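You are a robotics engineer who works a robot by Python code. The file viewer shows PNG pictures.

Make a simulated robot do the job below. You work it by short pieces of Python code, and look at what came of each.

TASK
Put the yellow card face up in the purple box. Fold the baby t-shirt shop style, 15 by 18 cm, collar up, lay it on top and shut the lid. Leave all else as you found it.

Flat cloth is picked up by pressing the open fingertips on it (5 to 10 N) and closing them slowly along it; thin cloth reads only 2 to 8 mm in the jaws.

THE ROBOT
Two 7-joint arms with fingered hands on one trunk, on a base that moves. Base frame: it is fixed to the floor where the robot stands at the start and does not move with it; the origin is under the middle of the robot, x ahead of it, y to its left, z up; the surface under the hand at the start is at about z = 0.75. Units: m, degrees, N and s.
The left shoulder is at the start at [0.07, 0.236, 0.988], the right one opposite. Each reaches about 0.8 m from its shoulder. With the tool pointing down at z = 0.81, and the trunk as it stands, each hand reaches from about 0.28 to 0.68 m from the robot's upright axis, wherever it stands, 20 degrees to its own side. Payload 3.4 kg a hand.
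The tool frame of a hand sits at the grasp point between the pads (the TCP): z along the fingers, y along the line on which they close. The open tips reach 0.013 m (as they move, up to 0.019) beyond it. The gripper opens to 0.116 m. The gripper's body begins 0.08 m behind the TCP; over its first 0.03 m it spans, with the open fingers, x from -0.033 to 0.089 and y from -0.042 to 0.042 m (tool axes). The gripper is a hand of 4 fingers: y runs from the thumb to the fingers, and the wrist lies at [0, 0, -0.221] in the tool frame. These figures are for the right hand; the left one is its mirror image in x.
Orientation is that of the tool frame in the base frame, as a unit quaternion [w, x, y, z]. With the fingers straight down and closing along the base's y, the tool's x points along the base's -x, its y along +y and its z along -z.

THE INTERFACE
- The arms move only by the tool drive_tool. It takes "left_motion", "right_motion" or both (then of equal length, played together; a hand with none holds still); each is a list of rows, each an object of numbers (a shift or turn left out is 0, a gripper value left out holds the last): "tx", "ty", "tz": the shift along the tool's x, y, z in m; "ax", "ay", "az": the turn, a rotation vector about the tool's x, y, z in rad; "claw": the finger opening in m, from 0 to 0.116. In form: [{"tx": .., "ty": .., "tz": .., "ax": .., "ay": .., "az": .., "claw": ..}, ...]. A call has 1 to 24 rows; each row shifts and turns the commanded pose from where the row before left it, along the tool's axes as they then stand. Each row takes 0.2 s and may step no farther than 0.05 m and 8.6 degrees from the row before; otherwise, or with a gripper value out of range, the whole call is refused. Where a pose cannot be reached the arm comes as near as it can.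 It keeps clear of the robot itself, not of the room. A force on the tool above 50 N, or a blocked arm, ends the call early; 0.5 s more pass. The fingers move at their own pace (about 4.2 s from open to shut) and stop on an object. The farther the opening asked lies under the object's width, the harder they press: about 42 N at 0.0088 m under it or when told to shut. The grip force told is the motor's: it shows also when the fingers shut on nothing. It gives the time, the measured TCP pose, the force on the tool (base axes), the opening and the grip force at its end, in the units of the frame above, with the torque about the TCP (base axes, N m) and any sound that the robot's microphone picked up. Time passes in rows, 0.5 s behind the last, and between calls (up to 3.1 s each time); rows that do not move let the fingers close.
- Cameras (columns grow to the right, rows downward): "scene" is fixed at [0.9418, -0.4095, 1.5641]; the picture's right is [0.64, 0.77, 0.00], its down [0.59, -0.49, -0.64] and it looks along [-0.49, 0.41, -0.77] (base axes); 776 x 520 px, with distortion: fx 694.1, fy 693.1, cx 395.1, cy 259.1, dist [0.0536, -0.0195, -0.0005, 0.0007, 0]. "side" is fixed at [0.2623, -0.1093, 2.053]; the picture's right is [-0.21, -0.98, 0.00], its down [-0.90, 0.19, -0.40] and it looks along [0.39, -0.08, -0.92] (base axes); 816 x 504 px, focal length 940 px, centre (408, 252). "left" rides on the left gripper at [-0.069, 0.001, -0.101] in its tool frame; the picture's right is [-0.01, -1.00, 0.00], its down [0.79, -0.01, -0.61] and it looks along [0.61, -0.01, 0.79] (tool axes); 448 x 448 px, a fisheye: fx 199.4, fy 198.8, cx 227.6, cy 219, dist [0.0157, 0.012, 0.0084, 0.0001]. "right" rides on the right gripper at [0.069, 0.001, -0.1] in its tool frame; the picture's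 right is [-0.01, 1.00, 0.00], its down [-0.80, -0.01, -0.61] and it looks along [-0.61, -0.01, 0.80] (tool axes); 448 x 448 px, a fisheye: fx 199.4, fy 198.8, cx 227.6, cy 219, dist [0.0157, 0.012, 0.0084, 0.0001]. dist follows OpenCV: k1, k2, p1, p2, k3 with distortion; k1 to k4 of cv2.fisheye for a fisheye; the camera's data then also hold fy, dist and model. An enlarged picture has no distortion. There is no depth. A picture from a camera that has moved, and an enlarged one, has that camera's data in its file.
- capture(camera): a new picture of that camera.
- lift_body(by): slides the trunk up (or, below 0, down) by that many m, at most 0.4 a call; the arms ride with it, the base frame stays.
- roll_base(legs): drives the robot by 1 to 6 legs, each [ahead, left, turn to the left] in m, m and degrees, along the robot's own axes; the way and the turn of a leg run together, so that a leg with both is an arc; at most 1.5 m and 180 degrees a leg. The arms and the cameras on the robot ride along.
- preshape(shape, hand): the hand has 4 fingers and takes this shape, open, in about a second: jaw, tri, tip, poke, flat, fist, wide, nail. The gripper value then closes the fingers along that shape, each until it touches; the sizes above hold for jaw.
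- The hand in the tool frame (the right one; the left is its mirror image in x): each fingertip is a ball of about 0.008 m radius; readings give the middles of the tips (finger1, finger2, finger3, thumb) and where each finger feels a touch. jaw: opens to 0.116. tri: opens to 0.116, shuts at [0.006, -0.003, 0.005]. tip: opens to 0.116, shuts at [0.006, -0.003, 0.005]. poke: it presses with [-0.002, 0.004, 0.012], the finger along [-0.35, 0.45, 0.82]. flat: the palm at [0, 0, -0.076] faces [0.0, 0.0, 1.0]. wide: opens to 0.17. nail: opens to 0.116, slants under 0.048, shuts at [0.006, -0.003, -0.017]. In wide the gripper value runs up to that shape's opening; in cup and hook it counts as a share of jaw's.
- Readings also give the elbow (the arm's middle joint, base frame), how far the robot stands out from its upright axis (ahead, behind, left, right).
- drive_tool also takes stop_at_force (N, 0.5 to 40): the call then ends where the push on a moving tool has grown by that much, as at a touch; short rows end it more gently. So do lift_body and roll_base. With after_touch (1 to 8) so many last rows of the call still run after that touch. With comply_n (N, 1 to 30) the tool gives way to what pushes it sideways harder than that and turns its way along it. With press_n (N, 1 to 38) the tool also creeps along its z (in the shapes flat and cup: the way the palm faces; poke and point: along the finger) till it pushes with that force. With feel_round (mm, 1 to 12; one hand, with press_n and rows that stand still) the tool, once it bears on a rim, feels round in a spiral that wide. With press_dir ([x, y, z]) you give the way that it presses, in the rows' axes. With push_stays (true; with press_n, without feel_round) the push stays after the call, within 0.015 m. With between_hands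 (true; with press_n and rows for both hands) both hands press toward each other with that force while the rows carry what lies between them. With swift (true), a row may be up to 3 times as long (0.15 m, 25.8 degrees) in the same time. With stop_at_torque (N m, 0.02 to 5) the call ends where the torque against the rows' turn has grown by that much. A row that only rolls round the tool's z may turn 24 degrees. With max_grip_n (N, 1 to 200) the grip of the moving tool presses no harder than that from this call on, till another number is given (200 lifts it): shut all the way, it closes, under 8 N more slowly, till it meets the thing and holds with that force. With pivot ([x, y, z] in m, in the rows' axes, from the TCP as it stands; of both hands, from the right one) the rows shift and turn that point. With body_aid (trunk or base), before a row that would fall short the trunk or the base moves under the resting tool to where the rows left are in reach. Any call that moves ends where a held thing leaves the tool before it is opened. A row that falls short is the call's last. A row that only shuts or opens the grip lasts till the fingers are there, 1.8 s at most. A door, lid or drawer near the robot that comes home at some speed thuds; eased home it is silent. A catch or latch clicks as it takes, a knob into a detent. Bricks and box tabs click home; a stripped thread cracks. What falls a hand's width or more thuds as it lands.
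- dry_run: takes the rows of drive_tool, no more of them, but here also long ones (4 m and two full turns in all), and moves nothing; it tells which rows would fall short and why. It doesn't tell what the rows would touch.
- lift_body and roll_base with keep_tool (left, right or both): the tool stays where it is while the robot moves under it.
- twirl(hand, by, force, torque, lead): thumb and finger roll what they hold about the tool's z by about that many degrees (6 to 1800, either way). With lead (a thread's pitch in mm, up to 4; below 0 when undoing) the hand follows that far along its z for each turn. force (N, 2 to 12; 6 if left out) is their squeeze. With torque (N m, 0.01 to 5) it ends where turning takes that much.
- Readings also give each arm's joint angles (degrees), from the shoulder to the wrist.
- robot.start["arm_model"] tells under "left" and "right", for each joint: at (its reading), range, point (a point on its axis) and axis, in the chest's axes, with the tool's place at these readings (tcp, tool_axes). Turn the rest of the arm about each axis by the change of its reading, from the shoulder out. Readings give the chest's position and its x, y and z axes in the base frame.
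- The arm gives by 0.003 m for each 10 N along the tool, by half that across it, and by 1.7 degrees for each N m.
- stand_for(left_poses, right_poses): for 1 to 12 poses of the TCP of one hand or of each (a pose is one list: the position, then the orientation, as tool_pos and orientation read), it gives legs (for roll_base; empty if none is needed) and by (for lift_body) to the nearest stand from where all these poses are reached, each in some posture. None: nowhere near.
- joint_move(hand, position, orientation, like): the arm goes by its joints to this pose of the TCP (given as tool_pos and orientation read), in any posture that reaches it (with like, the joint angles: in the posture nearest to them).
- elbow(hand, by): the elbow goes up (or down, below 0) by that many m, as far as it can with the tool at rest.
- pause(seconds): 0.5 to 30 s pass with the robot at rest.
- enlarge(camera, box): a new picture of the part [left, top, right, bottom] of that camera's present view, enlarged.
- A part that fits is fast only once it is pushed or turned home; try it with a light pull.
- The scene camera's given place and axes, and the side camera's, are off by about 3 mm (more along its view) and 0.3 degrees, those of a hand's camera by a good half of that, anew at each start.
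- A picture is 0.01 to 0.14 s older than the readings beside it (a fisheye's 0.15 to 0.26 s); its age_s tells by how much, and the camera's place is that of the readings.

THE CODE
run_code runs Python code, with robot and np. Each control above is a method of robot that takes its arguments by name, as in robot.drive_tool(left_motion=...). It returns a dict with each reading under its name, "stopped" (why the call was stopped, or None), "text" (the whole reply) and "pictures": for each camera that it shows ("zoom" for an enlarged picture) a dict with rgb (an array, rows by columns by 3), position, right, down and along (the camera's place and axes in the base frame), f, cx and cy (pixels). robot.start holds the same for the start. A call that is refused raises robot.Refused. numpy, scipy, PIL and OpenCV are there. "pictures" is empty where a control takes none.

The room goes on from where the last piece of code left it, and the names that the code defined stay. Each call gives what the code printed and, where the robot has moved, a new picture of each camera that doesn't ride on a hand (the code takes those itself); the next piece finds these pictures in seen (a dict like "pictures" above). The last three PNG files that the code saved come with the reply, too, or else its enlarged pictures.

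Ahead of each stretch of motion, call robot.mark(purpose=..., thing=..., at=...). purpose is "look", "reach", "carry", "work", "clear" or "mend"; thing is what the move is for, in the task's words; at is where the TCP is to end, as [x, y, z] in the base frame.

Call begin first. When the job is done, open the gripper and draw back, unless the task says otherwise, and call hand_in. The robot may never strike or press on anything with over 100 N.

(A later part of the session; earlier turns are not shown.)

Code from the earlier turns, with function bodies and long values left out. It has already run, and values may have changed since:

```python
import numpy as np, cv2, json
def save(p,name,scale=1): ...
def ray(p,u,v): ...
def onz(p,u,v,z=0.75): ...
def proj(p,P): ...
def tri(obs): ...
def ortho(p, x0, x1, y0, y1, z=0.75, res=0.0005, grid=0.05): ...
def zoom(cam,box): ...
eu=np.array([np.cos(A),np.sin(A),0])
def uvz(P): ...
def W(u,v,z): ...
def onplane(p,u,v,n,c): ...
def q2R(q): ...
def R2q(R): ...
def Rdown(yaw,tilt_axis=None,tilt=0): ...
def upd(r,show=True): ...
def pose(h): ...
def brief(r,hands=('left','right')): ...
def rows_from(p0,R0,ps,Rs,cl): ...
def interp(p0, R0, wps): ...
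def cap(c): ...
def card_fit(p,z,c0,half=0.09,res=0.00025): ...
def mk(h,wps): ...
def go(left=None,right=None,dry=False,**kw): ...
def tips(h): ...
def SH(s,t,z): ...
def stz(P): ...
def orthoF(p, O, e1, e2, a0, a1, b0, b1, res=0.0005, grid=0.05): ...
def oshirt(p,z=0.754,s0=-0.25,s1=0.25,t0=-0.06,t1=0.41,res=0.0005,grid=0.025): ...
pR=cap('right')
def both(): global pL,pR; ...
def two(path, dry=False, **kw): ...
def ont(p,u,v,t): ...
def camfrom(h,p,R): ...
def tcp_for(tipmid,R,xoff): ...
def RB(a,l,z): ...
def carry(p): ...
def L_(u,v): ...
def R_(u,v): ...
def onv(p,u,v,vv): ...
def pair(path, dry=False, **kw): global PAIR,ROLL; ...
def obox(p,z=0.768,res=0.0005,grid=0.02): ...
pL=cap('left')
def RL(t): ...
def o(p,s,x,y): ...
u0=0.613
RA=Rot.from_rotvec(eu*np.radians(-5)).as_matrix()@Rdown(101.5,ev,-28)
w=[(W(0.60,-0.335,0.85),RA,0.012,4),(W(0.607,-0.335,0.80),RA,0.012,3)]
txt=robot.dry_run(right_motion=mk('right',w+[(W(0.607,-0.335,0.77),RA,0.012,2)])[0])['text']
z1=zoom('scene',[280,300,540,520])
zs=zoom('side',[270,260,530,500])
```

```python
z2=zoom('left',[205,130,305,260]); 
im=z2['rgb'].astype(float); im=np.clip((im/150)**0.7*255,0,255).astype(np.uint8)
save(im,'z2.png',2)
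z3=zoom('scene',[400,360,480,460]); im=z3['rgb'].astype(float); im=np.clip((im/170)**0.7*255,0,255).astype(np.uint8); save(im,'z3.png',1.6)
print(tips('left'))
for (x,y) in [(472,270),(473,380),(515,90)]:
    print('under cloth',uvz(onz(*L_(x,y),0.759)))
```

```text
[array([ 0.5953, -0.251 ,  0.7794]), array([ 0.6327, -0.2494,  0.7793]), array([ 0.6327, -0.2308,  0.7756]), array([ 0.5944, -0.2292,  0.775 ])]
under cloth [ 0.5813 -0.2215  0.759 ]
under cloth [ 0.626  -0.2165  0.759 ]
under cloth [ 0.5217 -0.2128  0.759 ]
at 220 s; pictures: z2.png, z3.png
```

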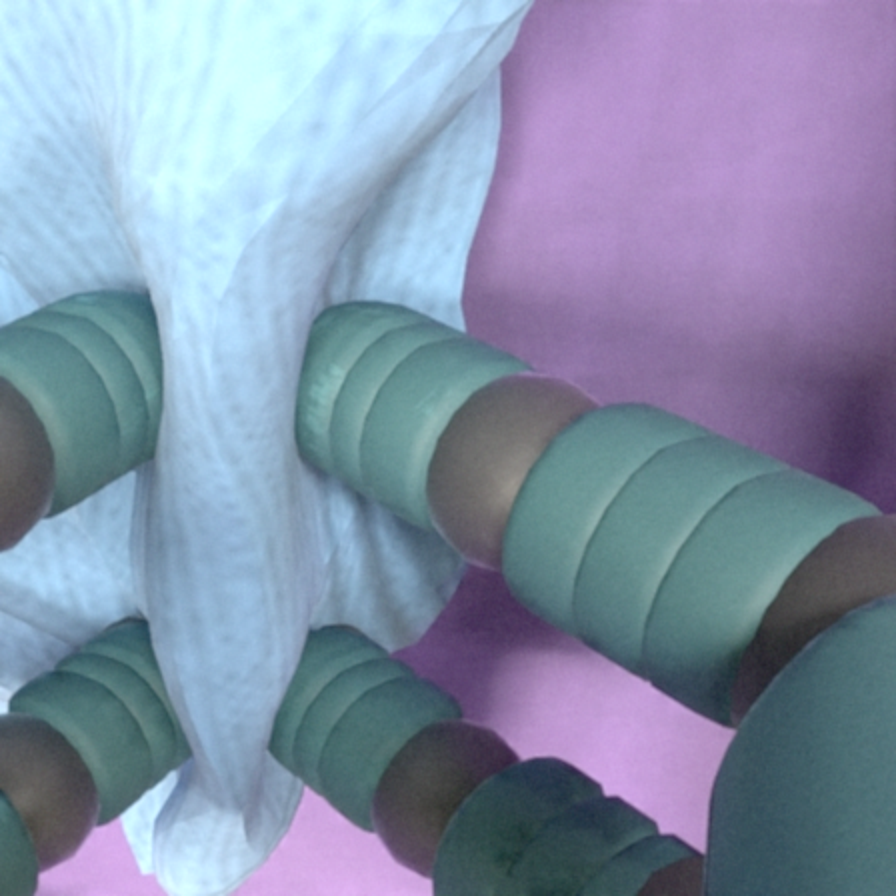

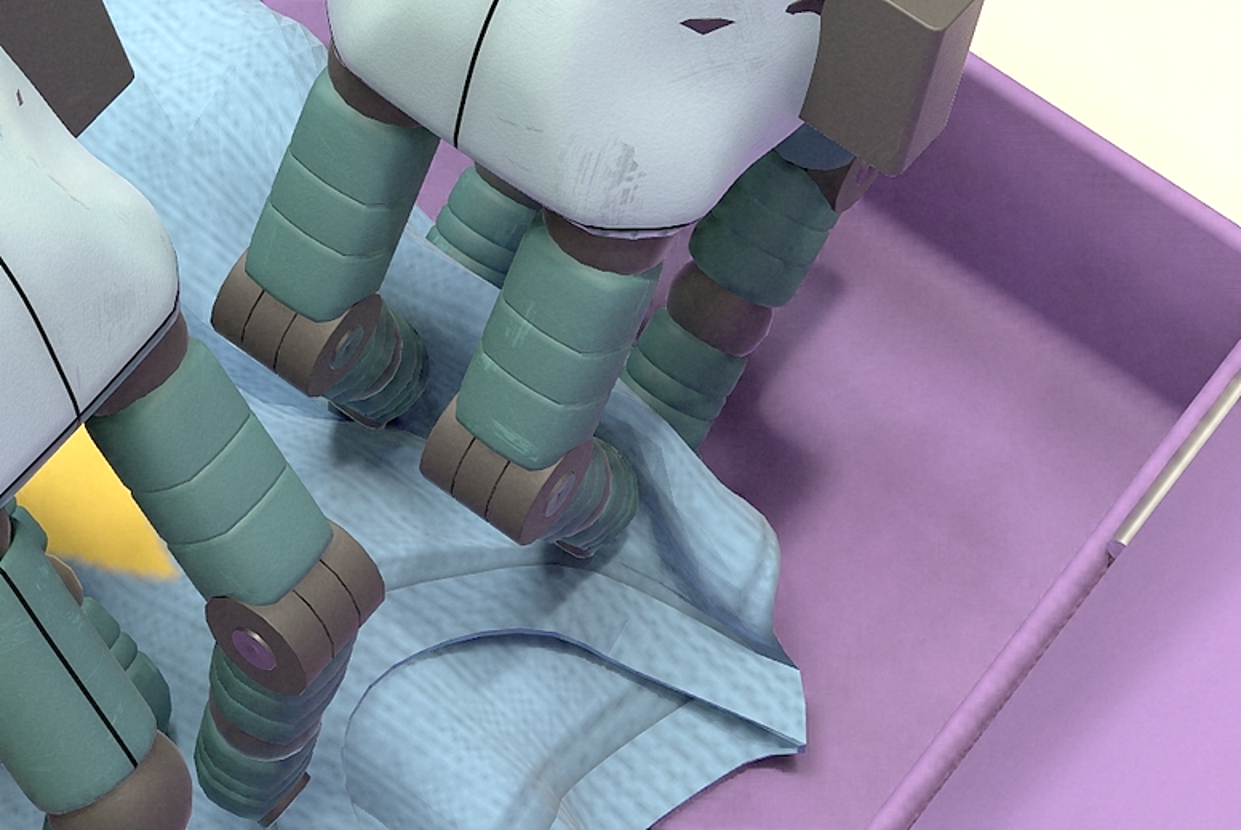

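```python
r=go(left=[(W(u0,-0.238,0.786),RL(8),0.0,1),(W(u0,-0.2375,0.789),RL(5),0.034,1),(None,None,0.034,4)])
print(tips('left'))
```

```text
t 221.3 stopped None | clock: 221.3
  left p [0.6484, -0.1103, 0.7887] uvz [ 0.6134 -0.2374  0.7887] F [-0.6, 0.3, -0.9] w 0.0338 g 0.1 q [75.9, 4.7, -94.4, 62.5, -97.3, 73.6, 149.2] elb [0.4349 0.0258 1.074 ]
   left joints allow a turn about the tool's z of: [320.0, -20.0]
[array([ 0.5946, -0.2622,  0.7864]), array([ 0.6327, -0.2639,  0.7866]), array([ 0.6324, -0.2126,  0.7819]), array([ 0.5944, -0.2123,  0.7806])]
at 221 s; pictures: scene, side
```

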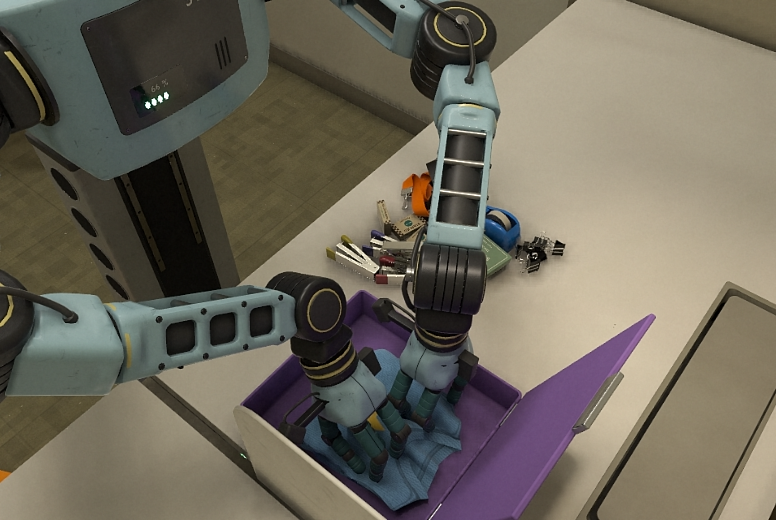

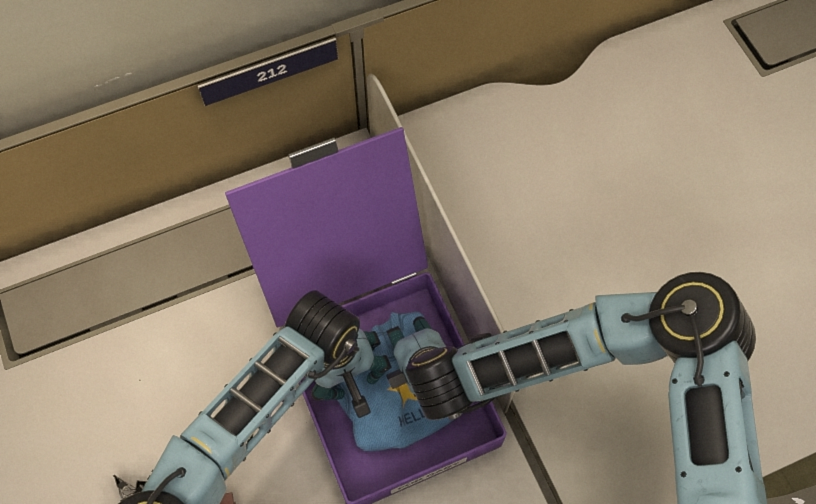

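```python
both()
z2=zoom('left',[170,90,320,280]); 
im=z2['rgb'].astype(float); im=np.clip((im/170)**0.7*255,0,255).astype(np.uint8)
save(im,'z2.png',2)
z3=zoom('scene',[380,340,500,480]); im=z3['rgb'].astype(float); im=np.clip((im/190)**0.7*255,0,255).astype(np.uint8); save(im,'z3.png',1.4)
```

```text
at 221 s; pictures: lr.png, z2.png, z3.png
```

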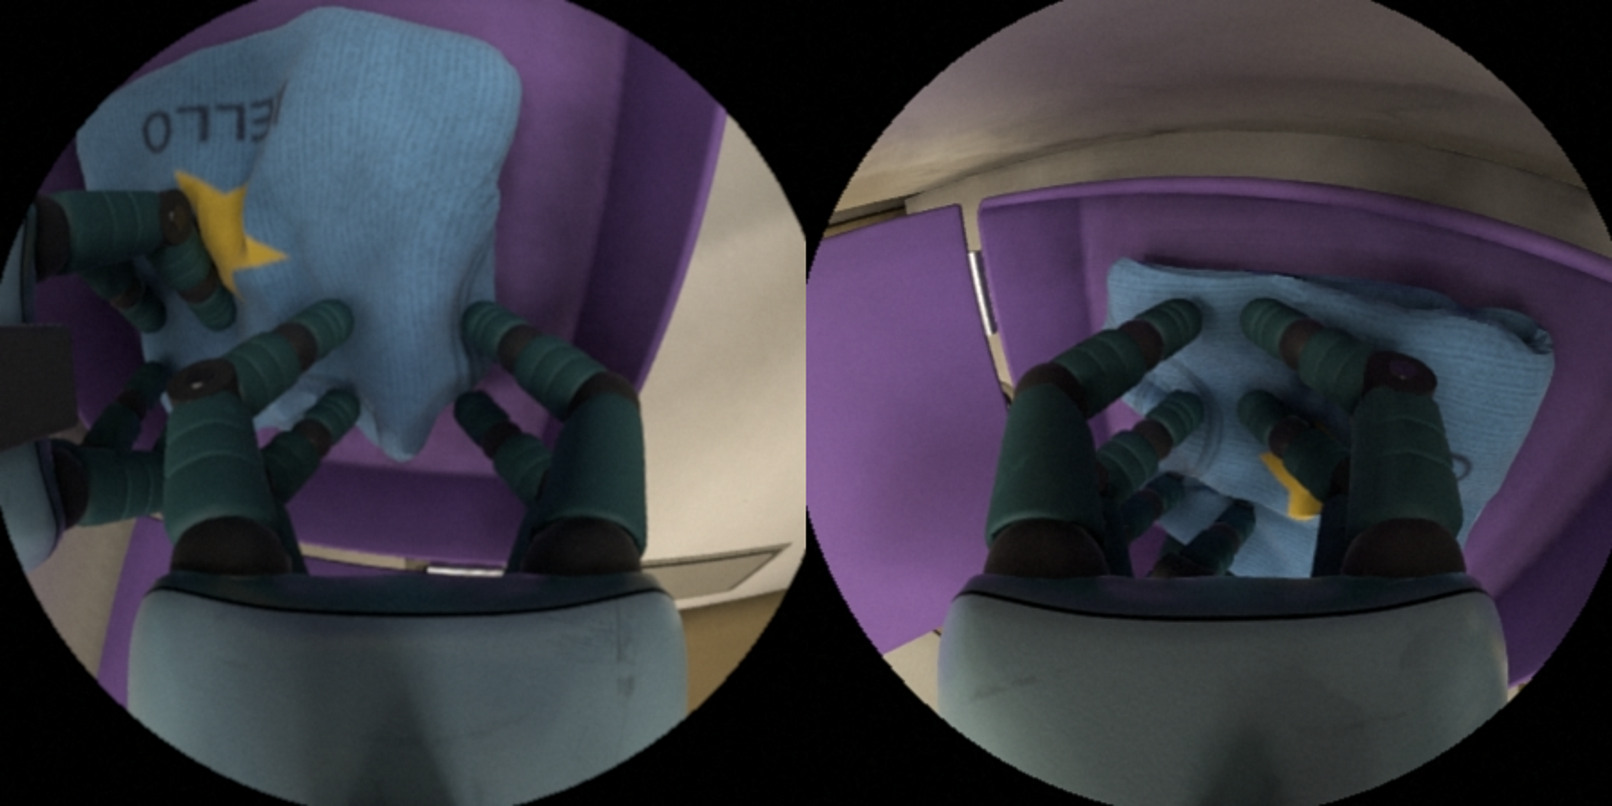

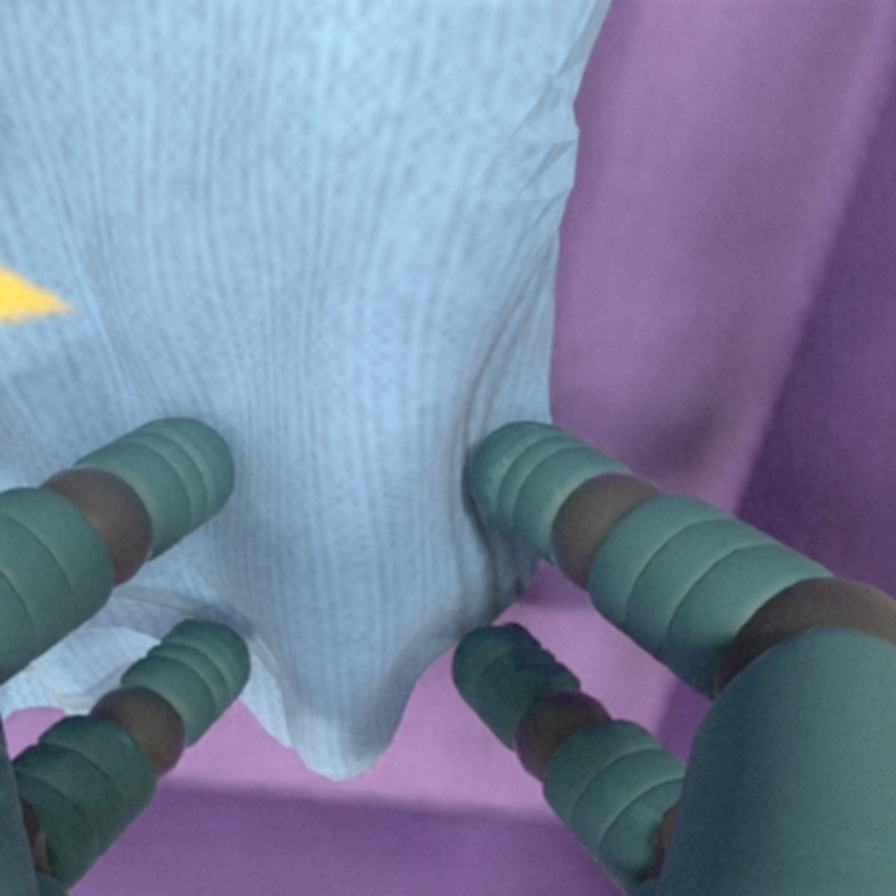

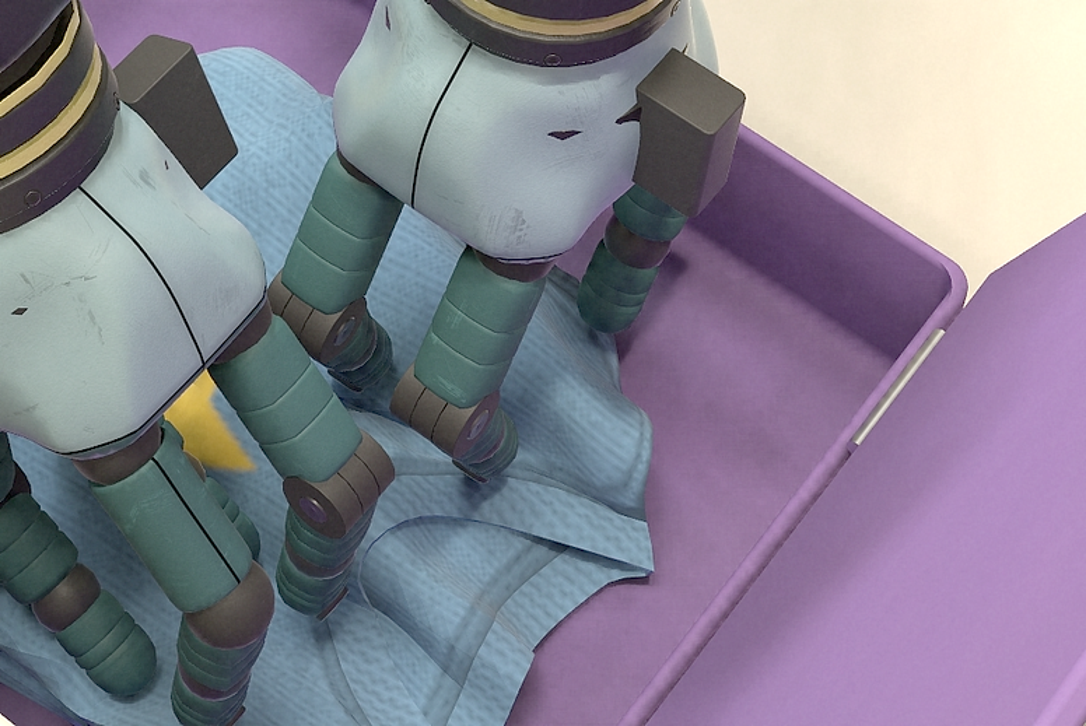

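```python
X,e=tri([o(z2,2,338,778),o(z3,1.4,648,420)]); print('apex',uvz(X),e)
X,e=tri([o(z2,2,295,745),o(z3,1.4,648,522)]); print('collar',uvz(X),e)
X,e=tri([o(z2,2,440,655),o(z3,1.4,620,390)]); print('seam mid',uvz(X),e)
for (x,y) in [(552,330),(535,580)]:
    print(uvz(onz(z2,x/2,y/2,0.758)))
```

```text
apex [ 0.6587 -0.2378  0.7893] [0.0028, 0.0028]
collar [ 0.6694 -0.25    0.771 ] [0.0022, 0.0022]
seam mid [ 0.6441 -0.222   0.7657] [0.0002, 0.0002]
[ 0.5817 -0.2095  0.758 ]
[ 0.6294 -0.2048  0.758 ]
at 221 s; pictures: none, as the robot has not moved
```

```python
robot.mark(purpose="mend",thing="baby t-shirt, left shoulder flap",at=W(u0,-0.272,0.818).tolist())
r=go(left=[(W(u0,-0.239,0.787),RL(3),0.0,2),(None,None,0.0,5)])
if r['stopped'] is None and r['left_width']>0.003:
    r=go(left=[(W(u0,-0.252,0.808),RL(20),0.0,3),(W(u0,-0.273,0.818),RL(53),0.0,5)])
```

```text
t 223.3 stopped None | clock: 223.3
  left p [0.6487, -0.112, 0.7861] uvz [ 0.6133 -0.2391  0.7861] F [-0.2, -0.1, -0.4] w 0.0025 g 30.0 q [76.1, 2.3, -95.1, 59.6, -97.5, 75.0, 149.0] elb [0.4346 0.0146 1.075 ]
   left joints allow a turn about the tool's z of: [320.0, -20.0]
at 223 s; pictures: scene, side
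```

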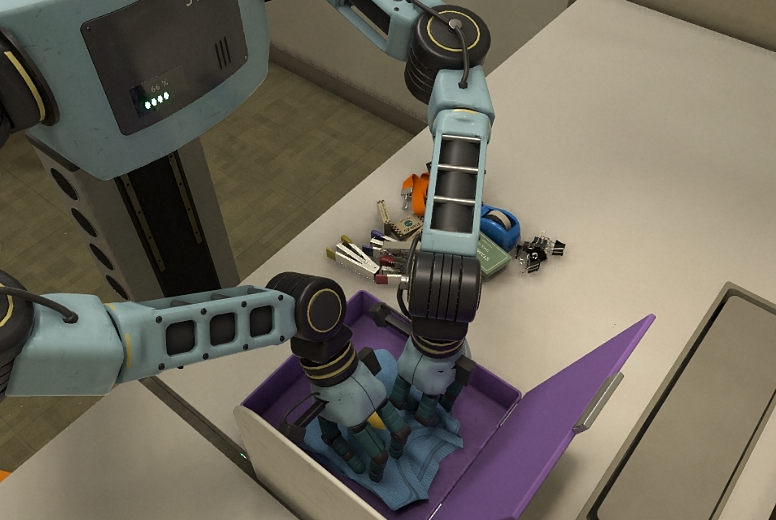

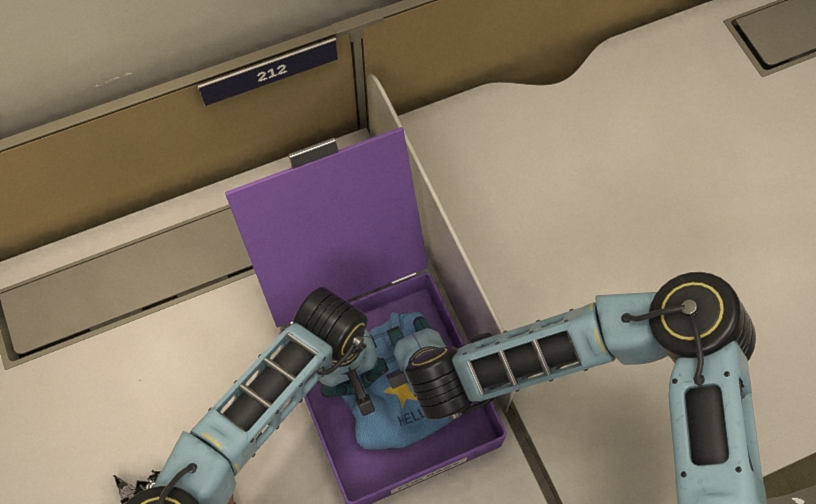

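```python
both()
z2=zoom('left',[170,70,340,280]); 
im=z2['rgb'].astype(float); im=np.clip((im/190)**0.7*255,0,255).astype(np.uint8)
save(im,'z2.png',2)
z3=zoom('scene',[360,340,500,490]); im=z3['rgb'].astype(float); im=np.clip((im/190)**0.7*255,0,255).astype(np.uint8); save(im,'z3.png',1.4)
print(tips('left'))
```

```text
[array([ 0.5944, -0.254 ,  0.7823]), array([ 0.633 , -0.251 ,  0.7806]), array([ 0.6325, -0.2303,  0.7808]), array([ 0.5943, -0.2298,  0.7806])]
at 223 s; pictures: lr.png, z2.png, z3.png
```

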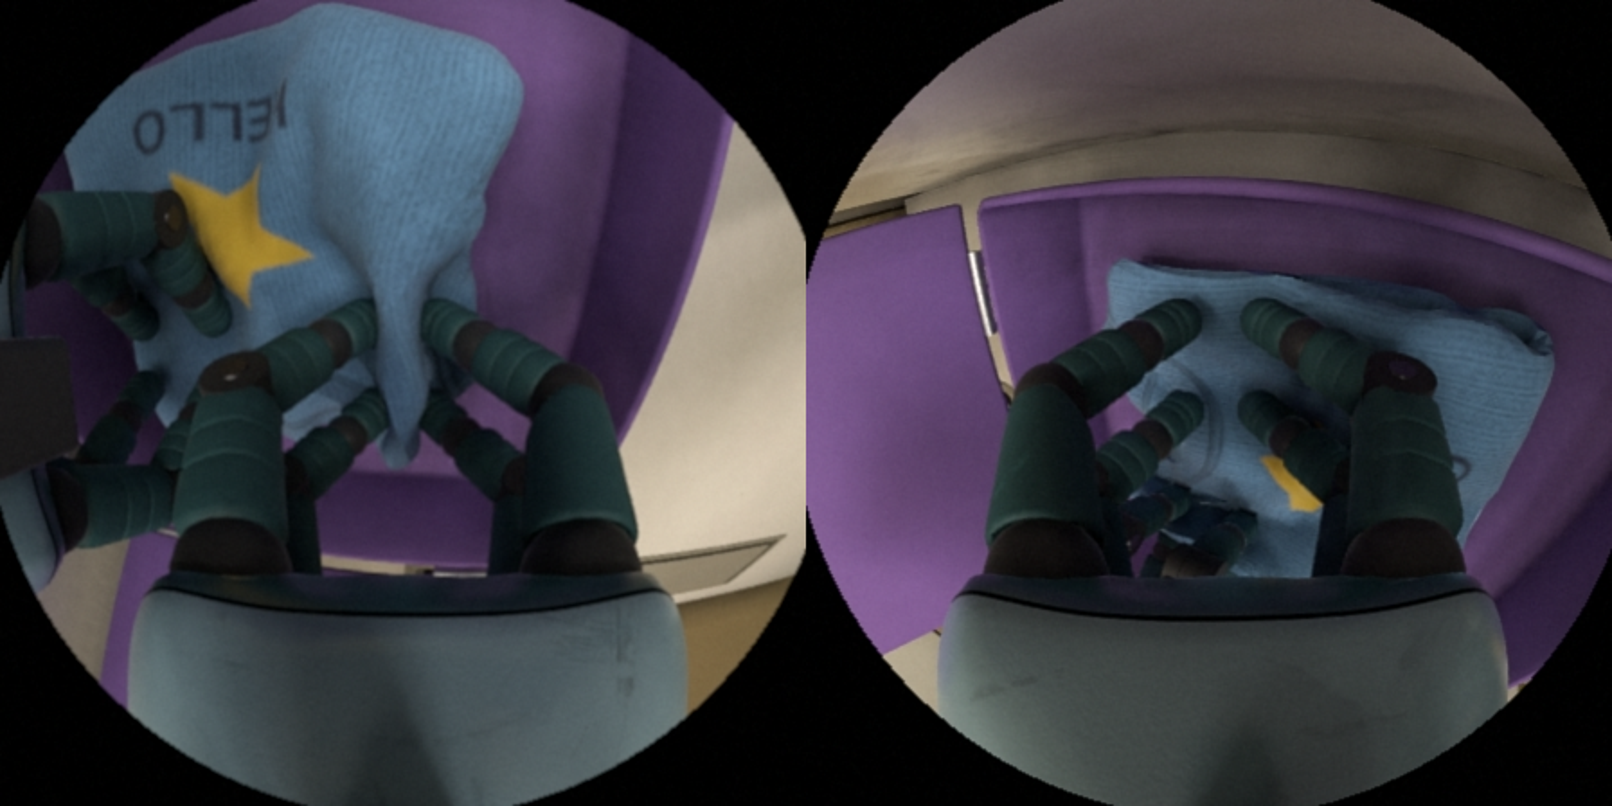

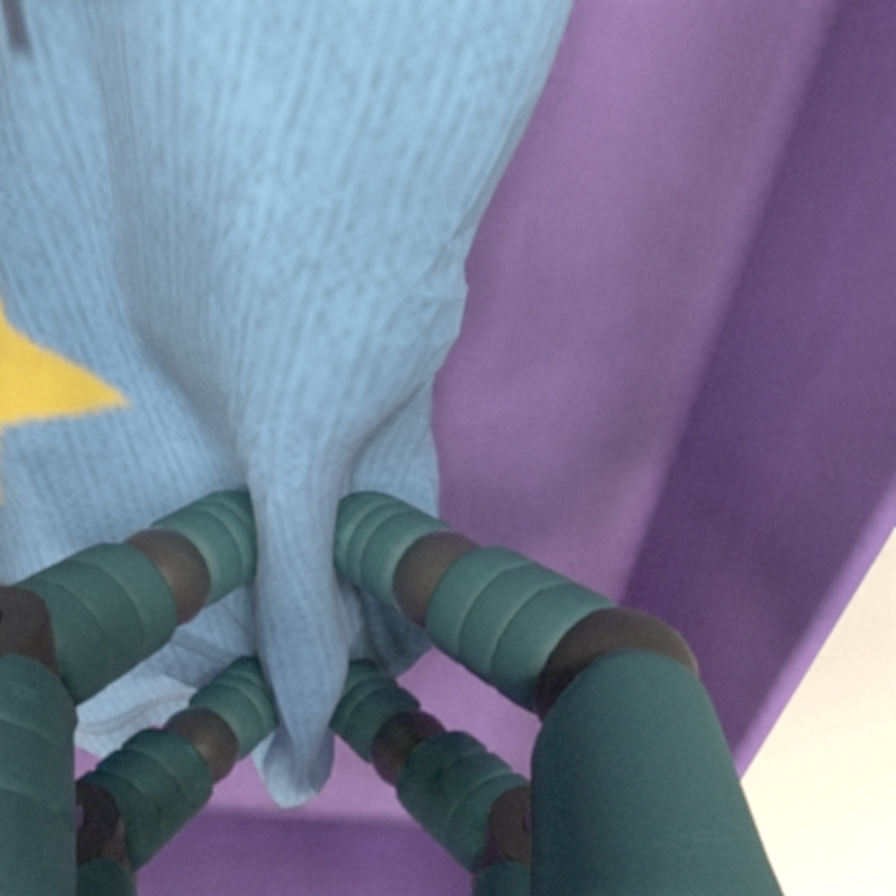

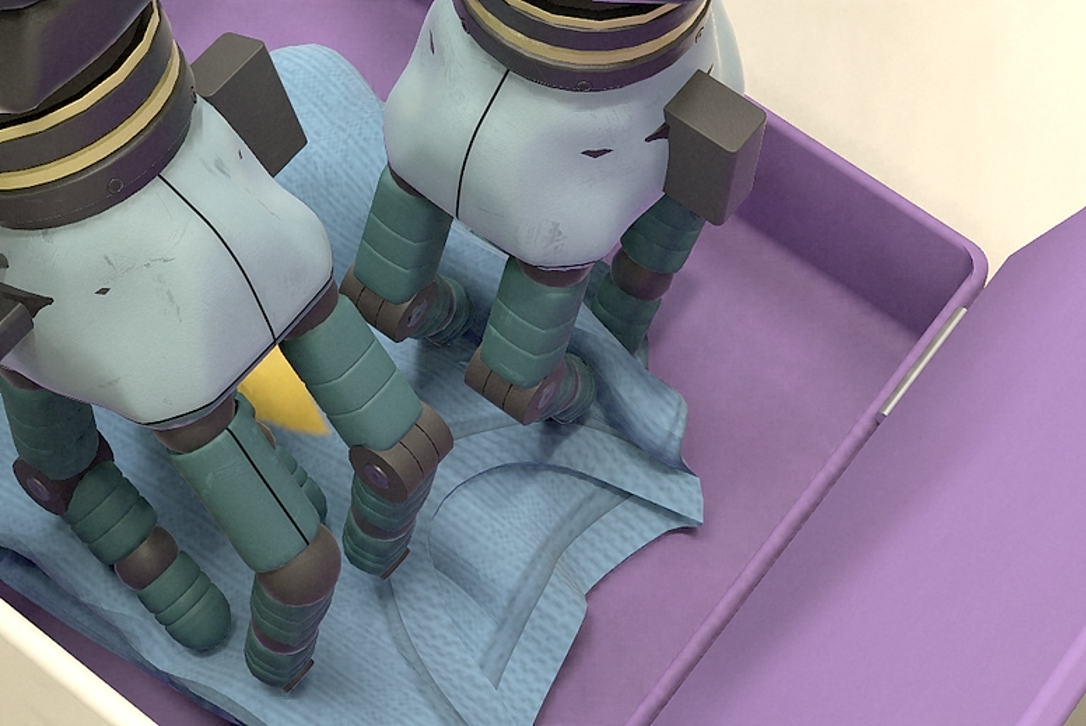

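```python
r=go(left=[(W(u0,-0.252,0.806),RL(22),0.0,3),(W(u0,-0.275,0.815),RL(58),0.0,5)])
```

```text
t 225.6 stopped None | clock: 225.6
  left p [0.6558, -0.1461, 0.8142] uvz [ 0.6135 -0.2739  0.8142] F [-1.0, -1.2, -3.8] w 0.0043 g 29.6 q [51.5, 21.6, -69.1, 70.5, -70.8, 48.3, 109.5] elb [0.3822 0.108  0.987 ]
   left joints allow a turn about the tool's z of: [280.0, -120.0]
at 226 s; pictures: scene, side
```

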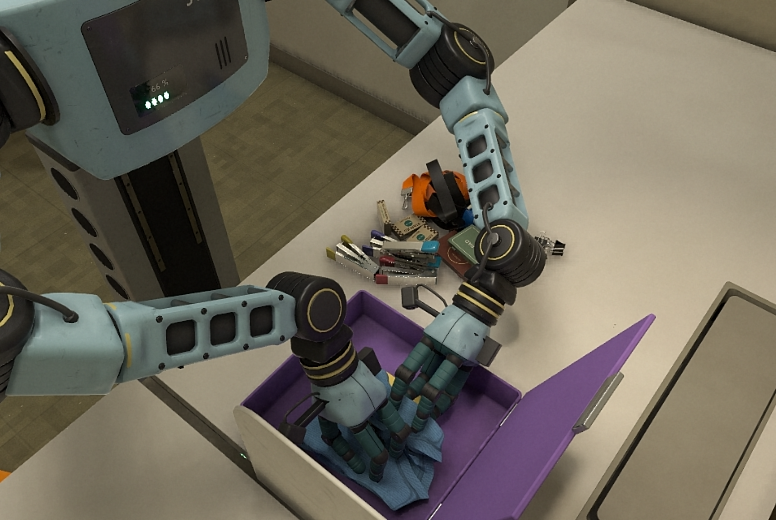

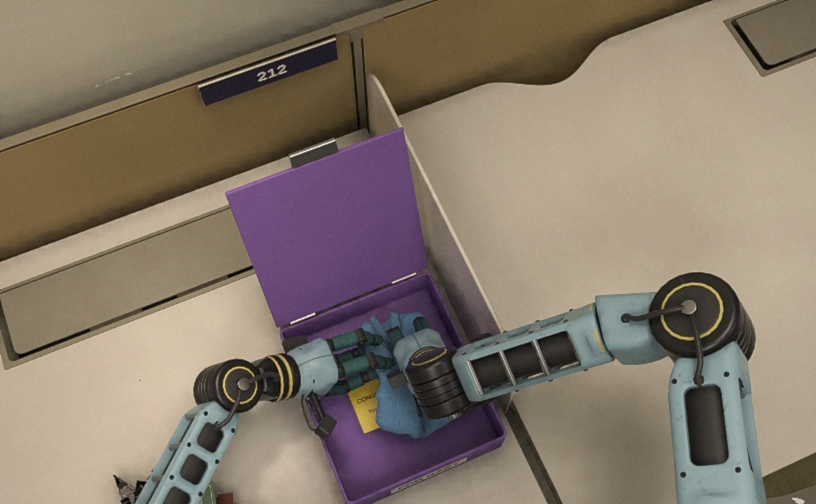

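```python
both()
z2=zoom('left',[170,70,340,280]); 
im=z2['rgb'].astype(float); im=np.clip((im/190)**0.7*255,0,255).astype(np.uint8)
save(im,'z2.png',2)
z3=zoom('scene',[360,340,500,490]); im=z3['rgb'].astype(float); im=np.clip((im/190)**0.7*255,0,255).astype(np.uint8); save(im,'z3.png',1.4)
print(tips('left'))
```

```text
[array([ 0.5946, -0.2886,  0.8246]), array([ 0.633 , -0.2857,  0.8213]), array([ 0.6327, -0.2733,  0.8078]), array([ 0.5947, -0.2718,  0.8083])]
at 226 s; pictures: lr.png, z2.png, z3.png
```

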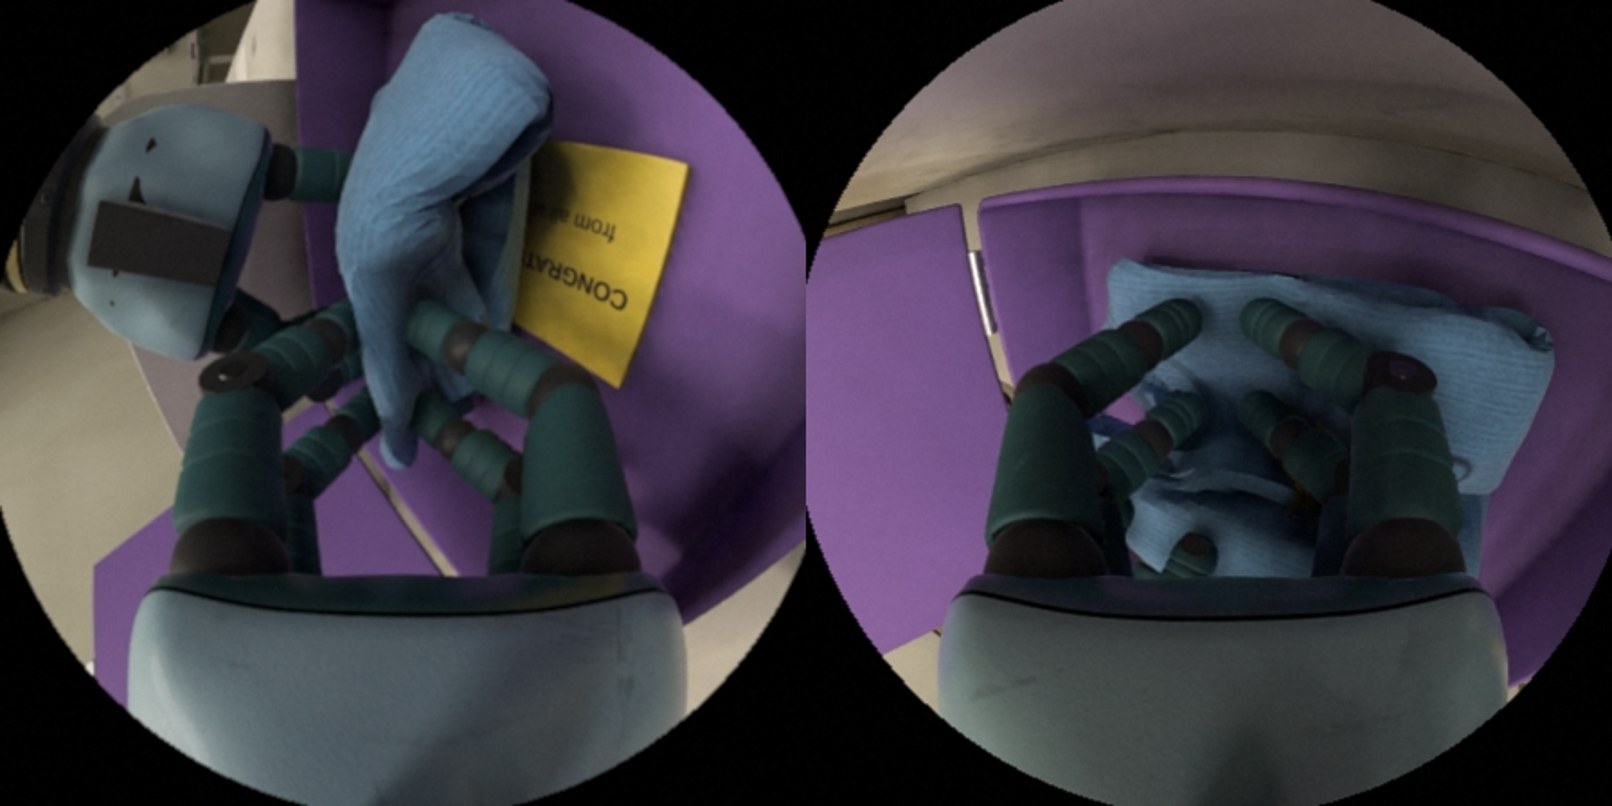

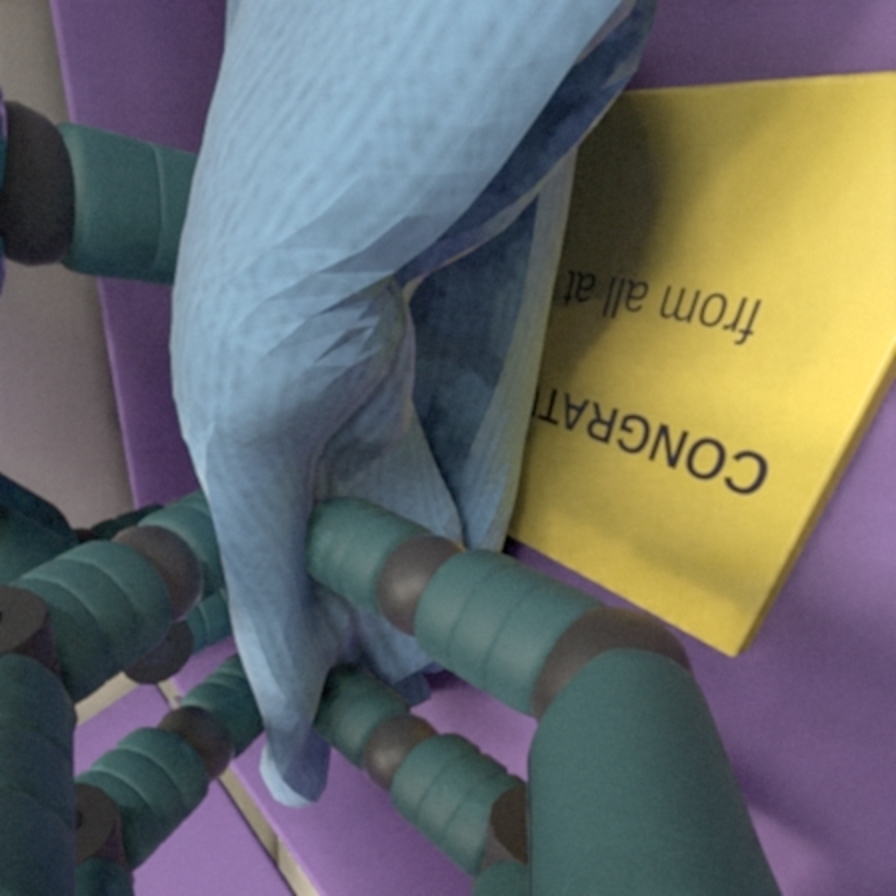

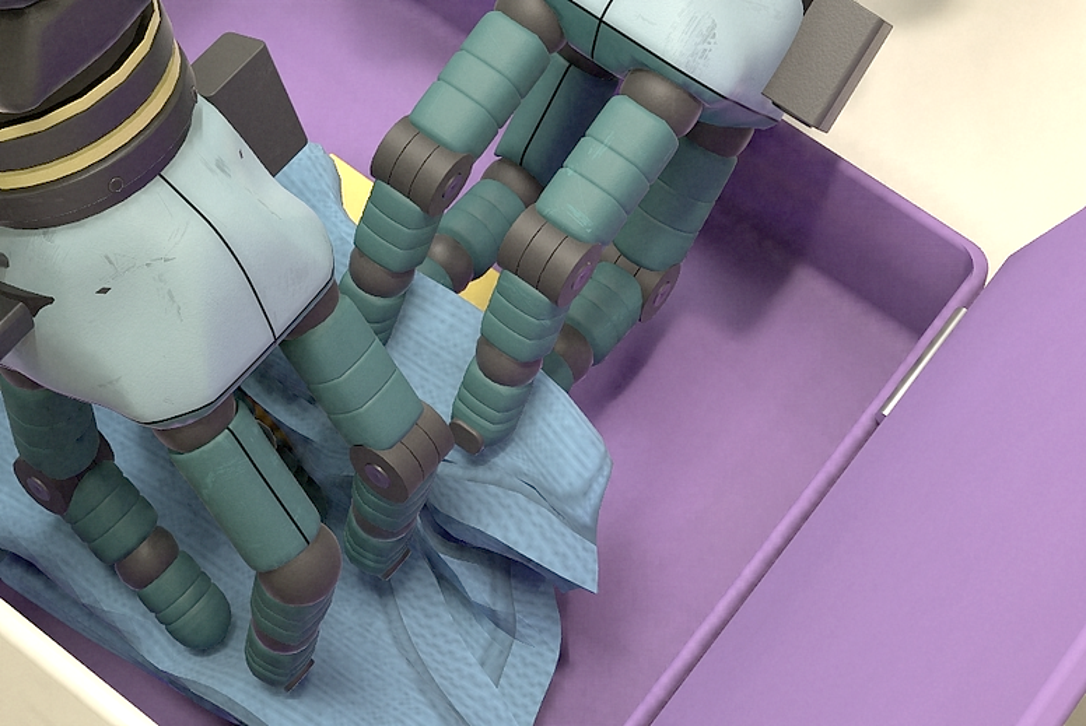

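```python
for (x,y) in [(412,420),(440,480),(462,540),(442,665),(505,545),(545,350)]:
    oo,d=ray(z2,x/2,y/2)
    print((x,y),[np.round(uvz(oo+d*((uu-oo@eu)/(d@eu))),3).tolist() for uu in (0.58,0.595,0.61,0.625,0.64)], 'floor',np.round(uvz(onz(z2,x/2,y/2,0.757)),3))
```

```text
(412, 420) [[0.58, -0.281, 0.789], [0.595, -0.321, 0.756], [0.61, -0.36, 0.723], [0.625, -0.4, 0.689], [0.64, -0.44, 0.656]] floor [ 0.595 -0.32   0.757]
(440, 480) [[0.58, -0.257, 0.804], [0.595, -0.285, 0.777], [0.61, -0.314, 0.75], [0.625, -0.343, 0.723], [0.64, -0.372, 0.696]] floor [ 0.606 -0.307  0.757]
(462, 540) [[0.58, -0.24, 0.814], [0.595, -0.262, 0.792], [0.61, -0.284, 0.769], [0.625, -0.306, 0.746], [0.64, -0.328, 0.724]] floor [ 0.618 -0.296  0.757]
(442, 665) [[0.58, -0.222, 0.833], [0.595, -0.236, 0.818], [0.61, -0.251, 0.803], [0.625, -0.265, 0.789], [0.64, -0.279, 0.774]] floor [ 0.657 -0.296  0.757]
(505, 545) [[0.58, -0.237, 0.811], [0.595, -0.257, 0.787], [0.61, -0.277, 0.762], [0.625, -0.298, 0.738], [0.64, -0.318, 0.714]] floor [ 0.613 -0.282  0.757]
(545, 350) [[0.58, -0.311, 0.723], [0.595, -0.363, 0.661], [0.61, -0.416, 0.599], [0.625, -0.468, 0.538], [0.64, -0.52, 0.476]] floor [ 0.572 -0.282  0.757]
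at 226 s; pictures: none, as the robot has not moved
```

```python
robot.mark(purpose="mend",thing="baby t-shirt, left shoulder flap",at=W(u0,-0.238,0.779).tolist())
r=go(left=[(W(u0,-0.278,0.802),RL(58),0,2),(W(u0,-0.271,0.794),RL(54),0,1),(W(u0,-0.263,0.787),RL(45),0,2),(W(u0,-0.254,0.781),RL(32),0,2),(W(u0,-0.246,0.779),RL(21),0,2),(W(u0,-0.238,0.779),RL(11),0,2)],stop_at_force=12)
```

```text
t 228.9 stopped None | clock: 228.9
  left p [0.649, -0.111, 0.7806] uvz [ 0.6138 -0.2382  0.7806] F [0.1, -2.3, 3.7] w 0.004 g 30.5 q [73.7, 8.3, -92.9, 64.8, -96.2, 68.7, 146.8] elb [0.4324 0.0437 1.065 ]
   left joints allow a turn about the tool's z of: [310.0, -20.0]
at 229 s; pictures: scene, side
```

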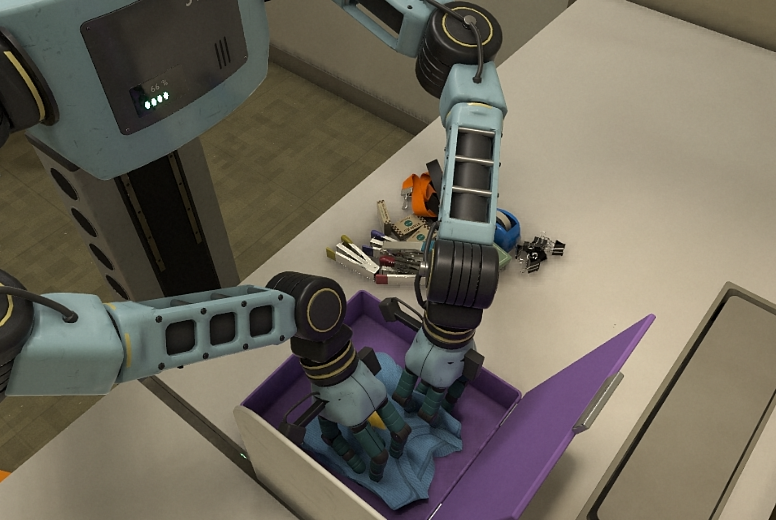

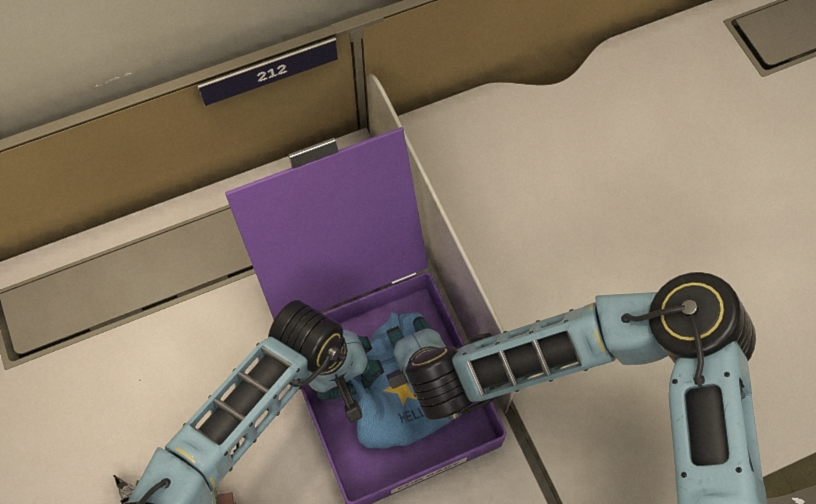

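```python
both()
z2=zoom('left',[170,70,340,280]); 
im=z2['rgb'].astype(float); im=np.clip((im/190)**0.7*255,0,255).astype(np.uint8)
save(im,'z2.png',2)
z3=zoom('scene',[360,340,500,490]); im=z3['rgb'].astype(float); im=np.clip((im/190)**0.7*255,0,255).astype(np.uint8); save(im,'z3.png',1.4)
print(tips('left'))
```

```text
[array([ 0.5949, -0.2528,  0.7782]), array([ 0.6326, -0.2497,  0.7776]), array([ 0.633 , -0.2302,  0.7737]), array([ 0.5948, -0.2326,  0.7763])]
at 230 s; pictures: lr.png, z2.png, z3.png
```

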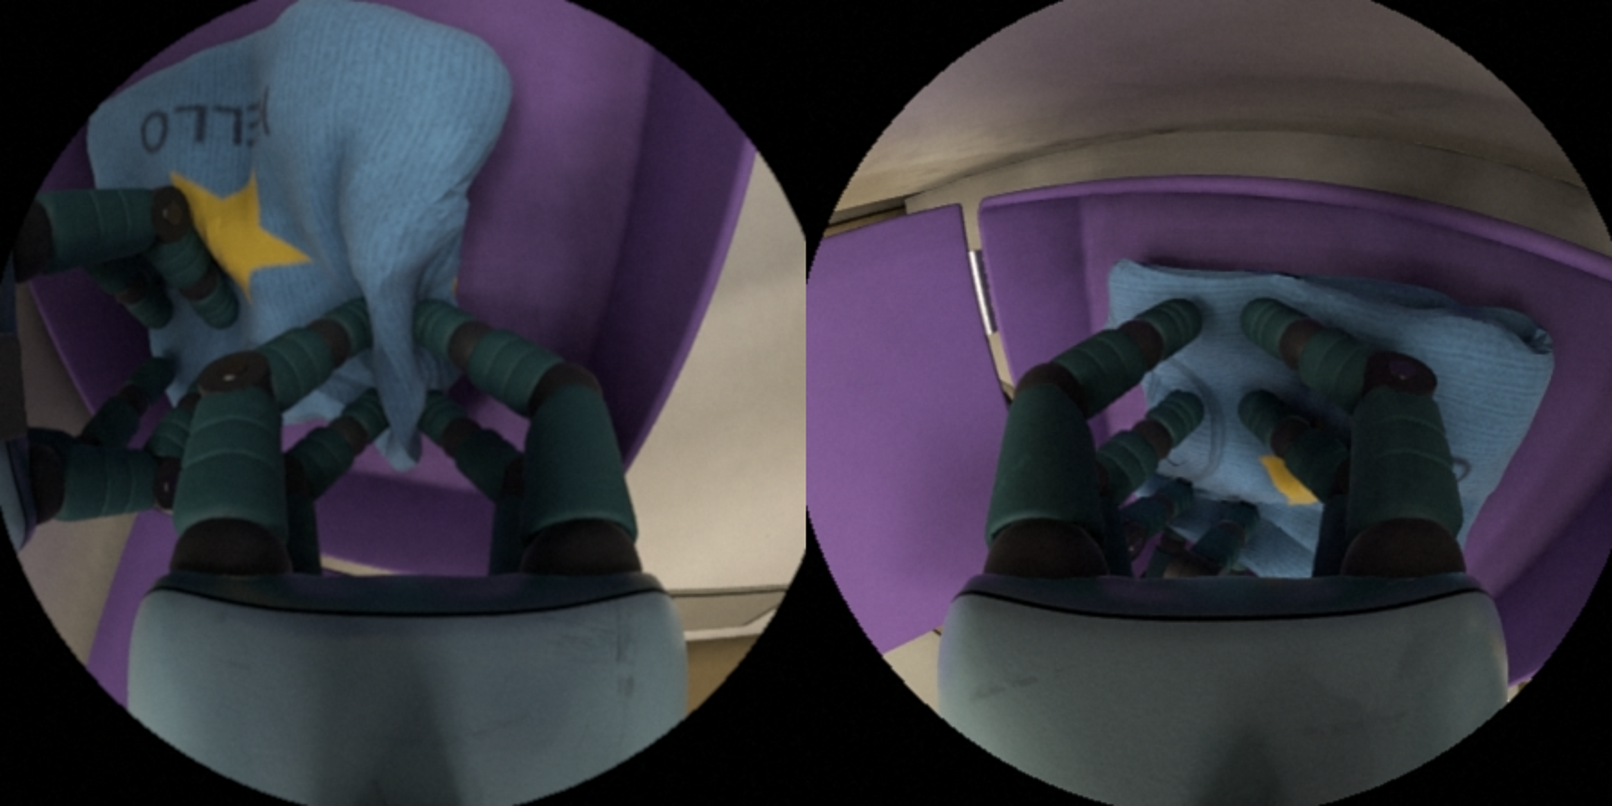

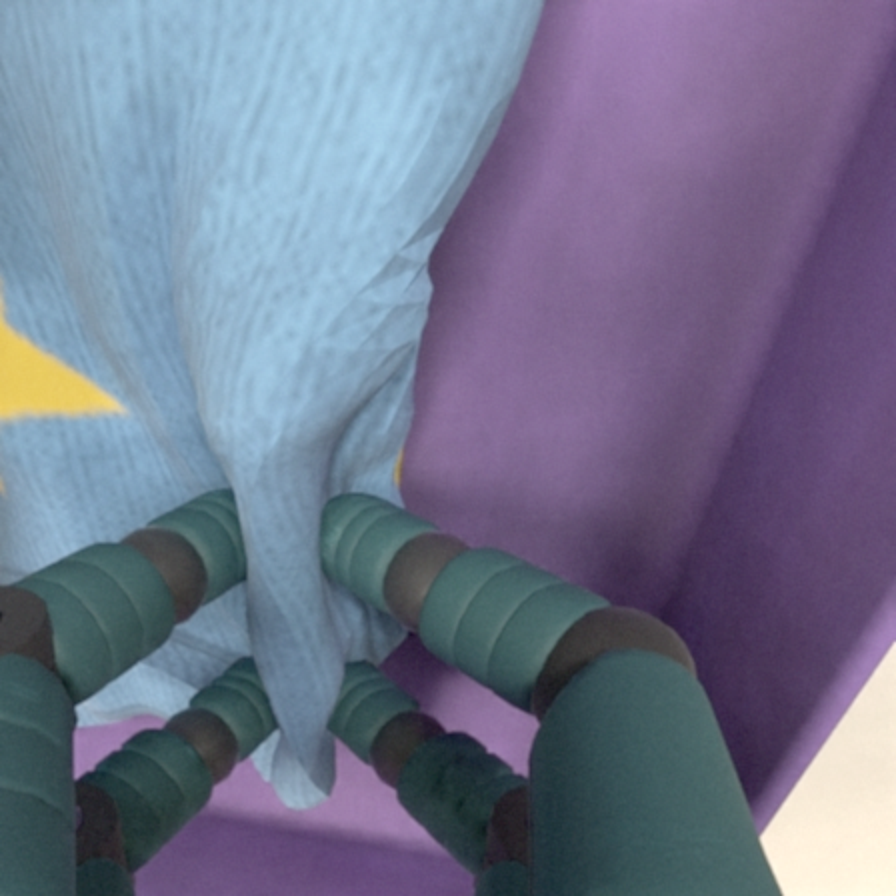

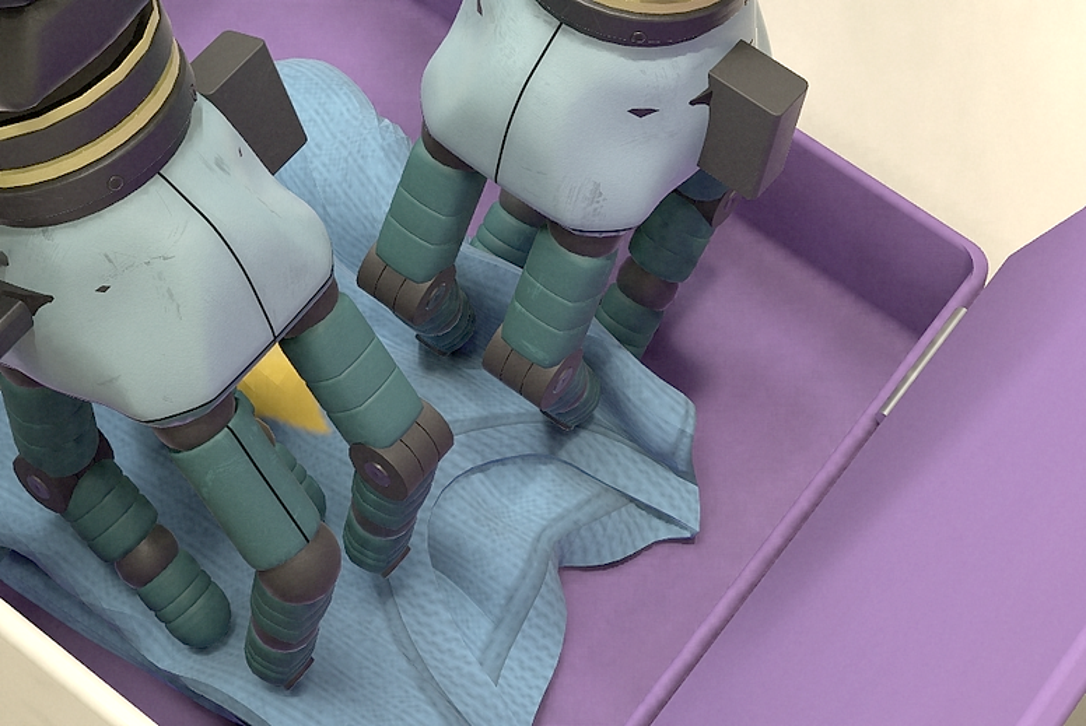

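```python
robot.mark(purpose="clear",thing="baby t-shirt",at=W(u0,-0.229,0.815).tolist())
r=go(left=[(W(u0,-0.236,0.782),RL(9),0.03,1),(W(u0,-0.230,0.785),RL(3),0.03,3),(None,None,0.03,2),(W(u0,-0.227,0.797),RL(3),0.03,2),(W(u0,-0.229,0.815),RL(3),0.03,2)])
```

```text
t 232.4 stopped None | clock: 232.4
  left p [0.6462, -0.1019, 0.8141] uvz [ 0.6129 -0.2287  0.8141] F [-0.4, 0.2, -1.2] w 0.0284 g 0.1 q [78.9, 5.9, -93.9, 65.1, -96.1, 77.6, 150.4] elb [0.4382 0.0323 1.088 ]
   left joints allow a turn about the tool's z of: [320.0, -20.0]
at 232 s; pictures: scene, side
```

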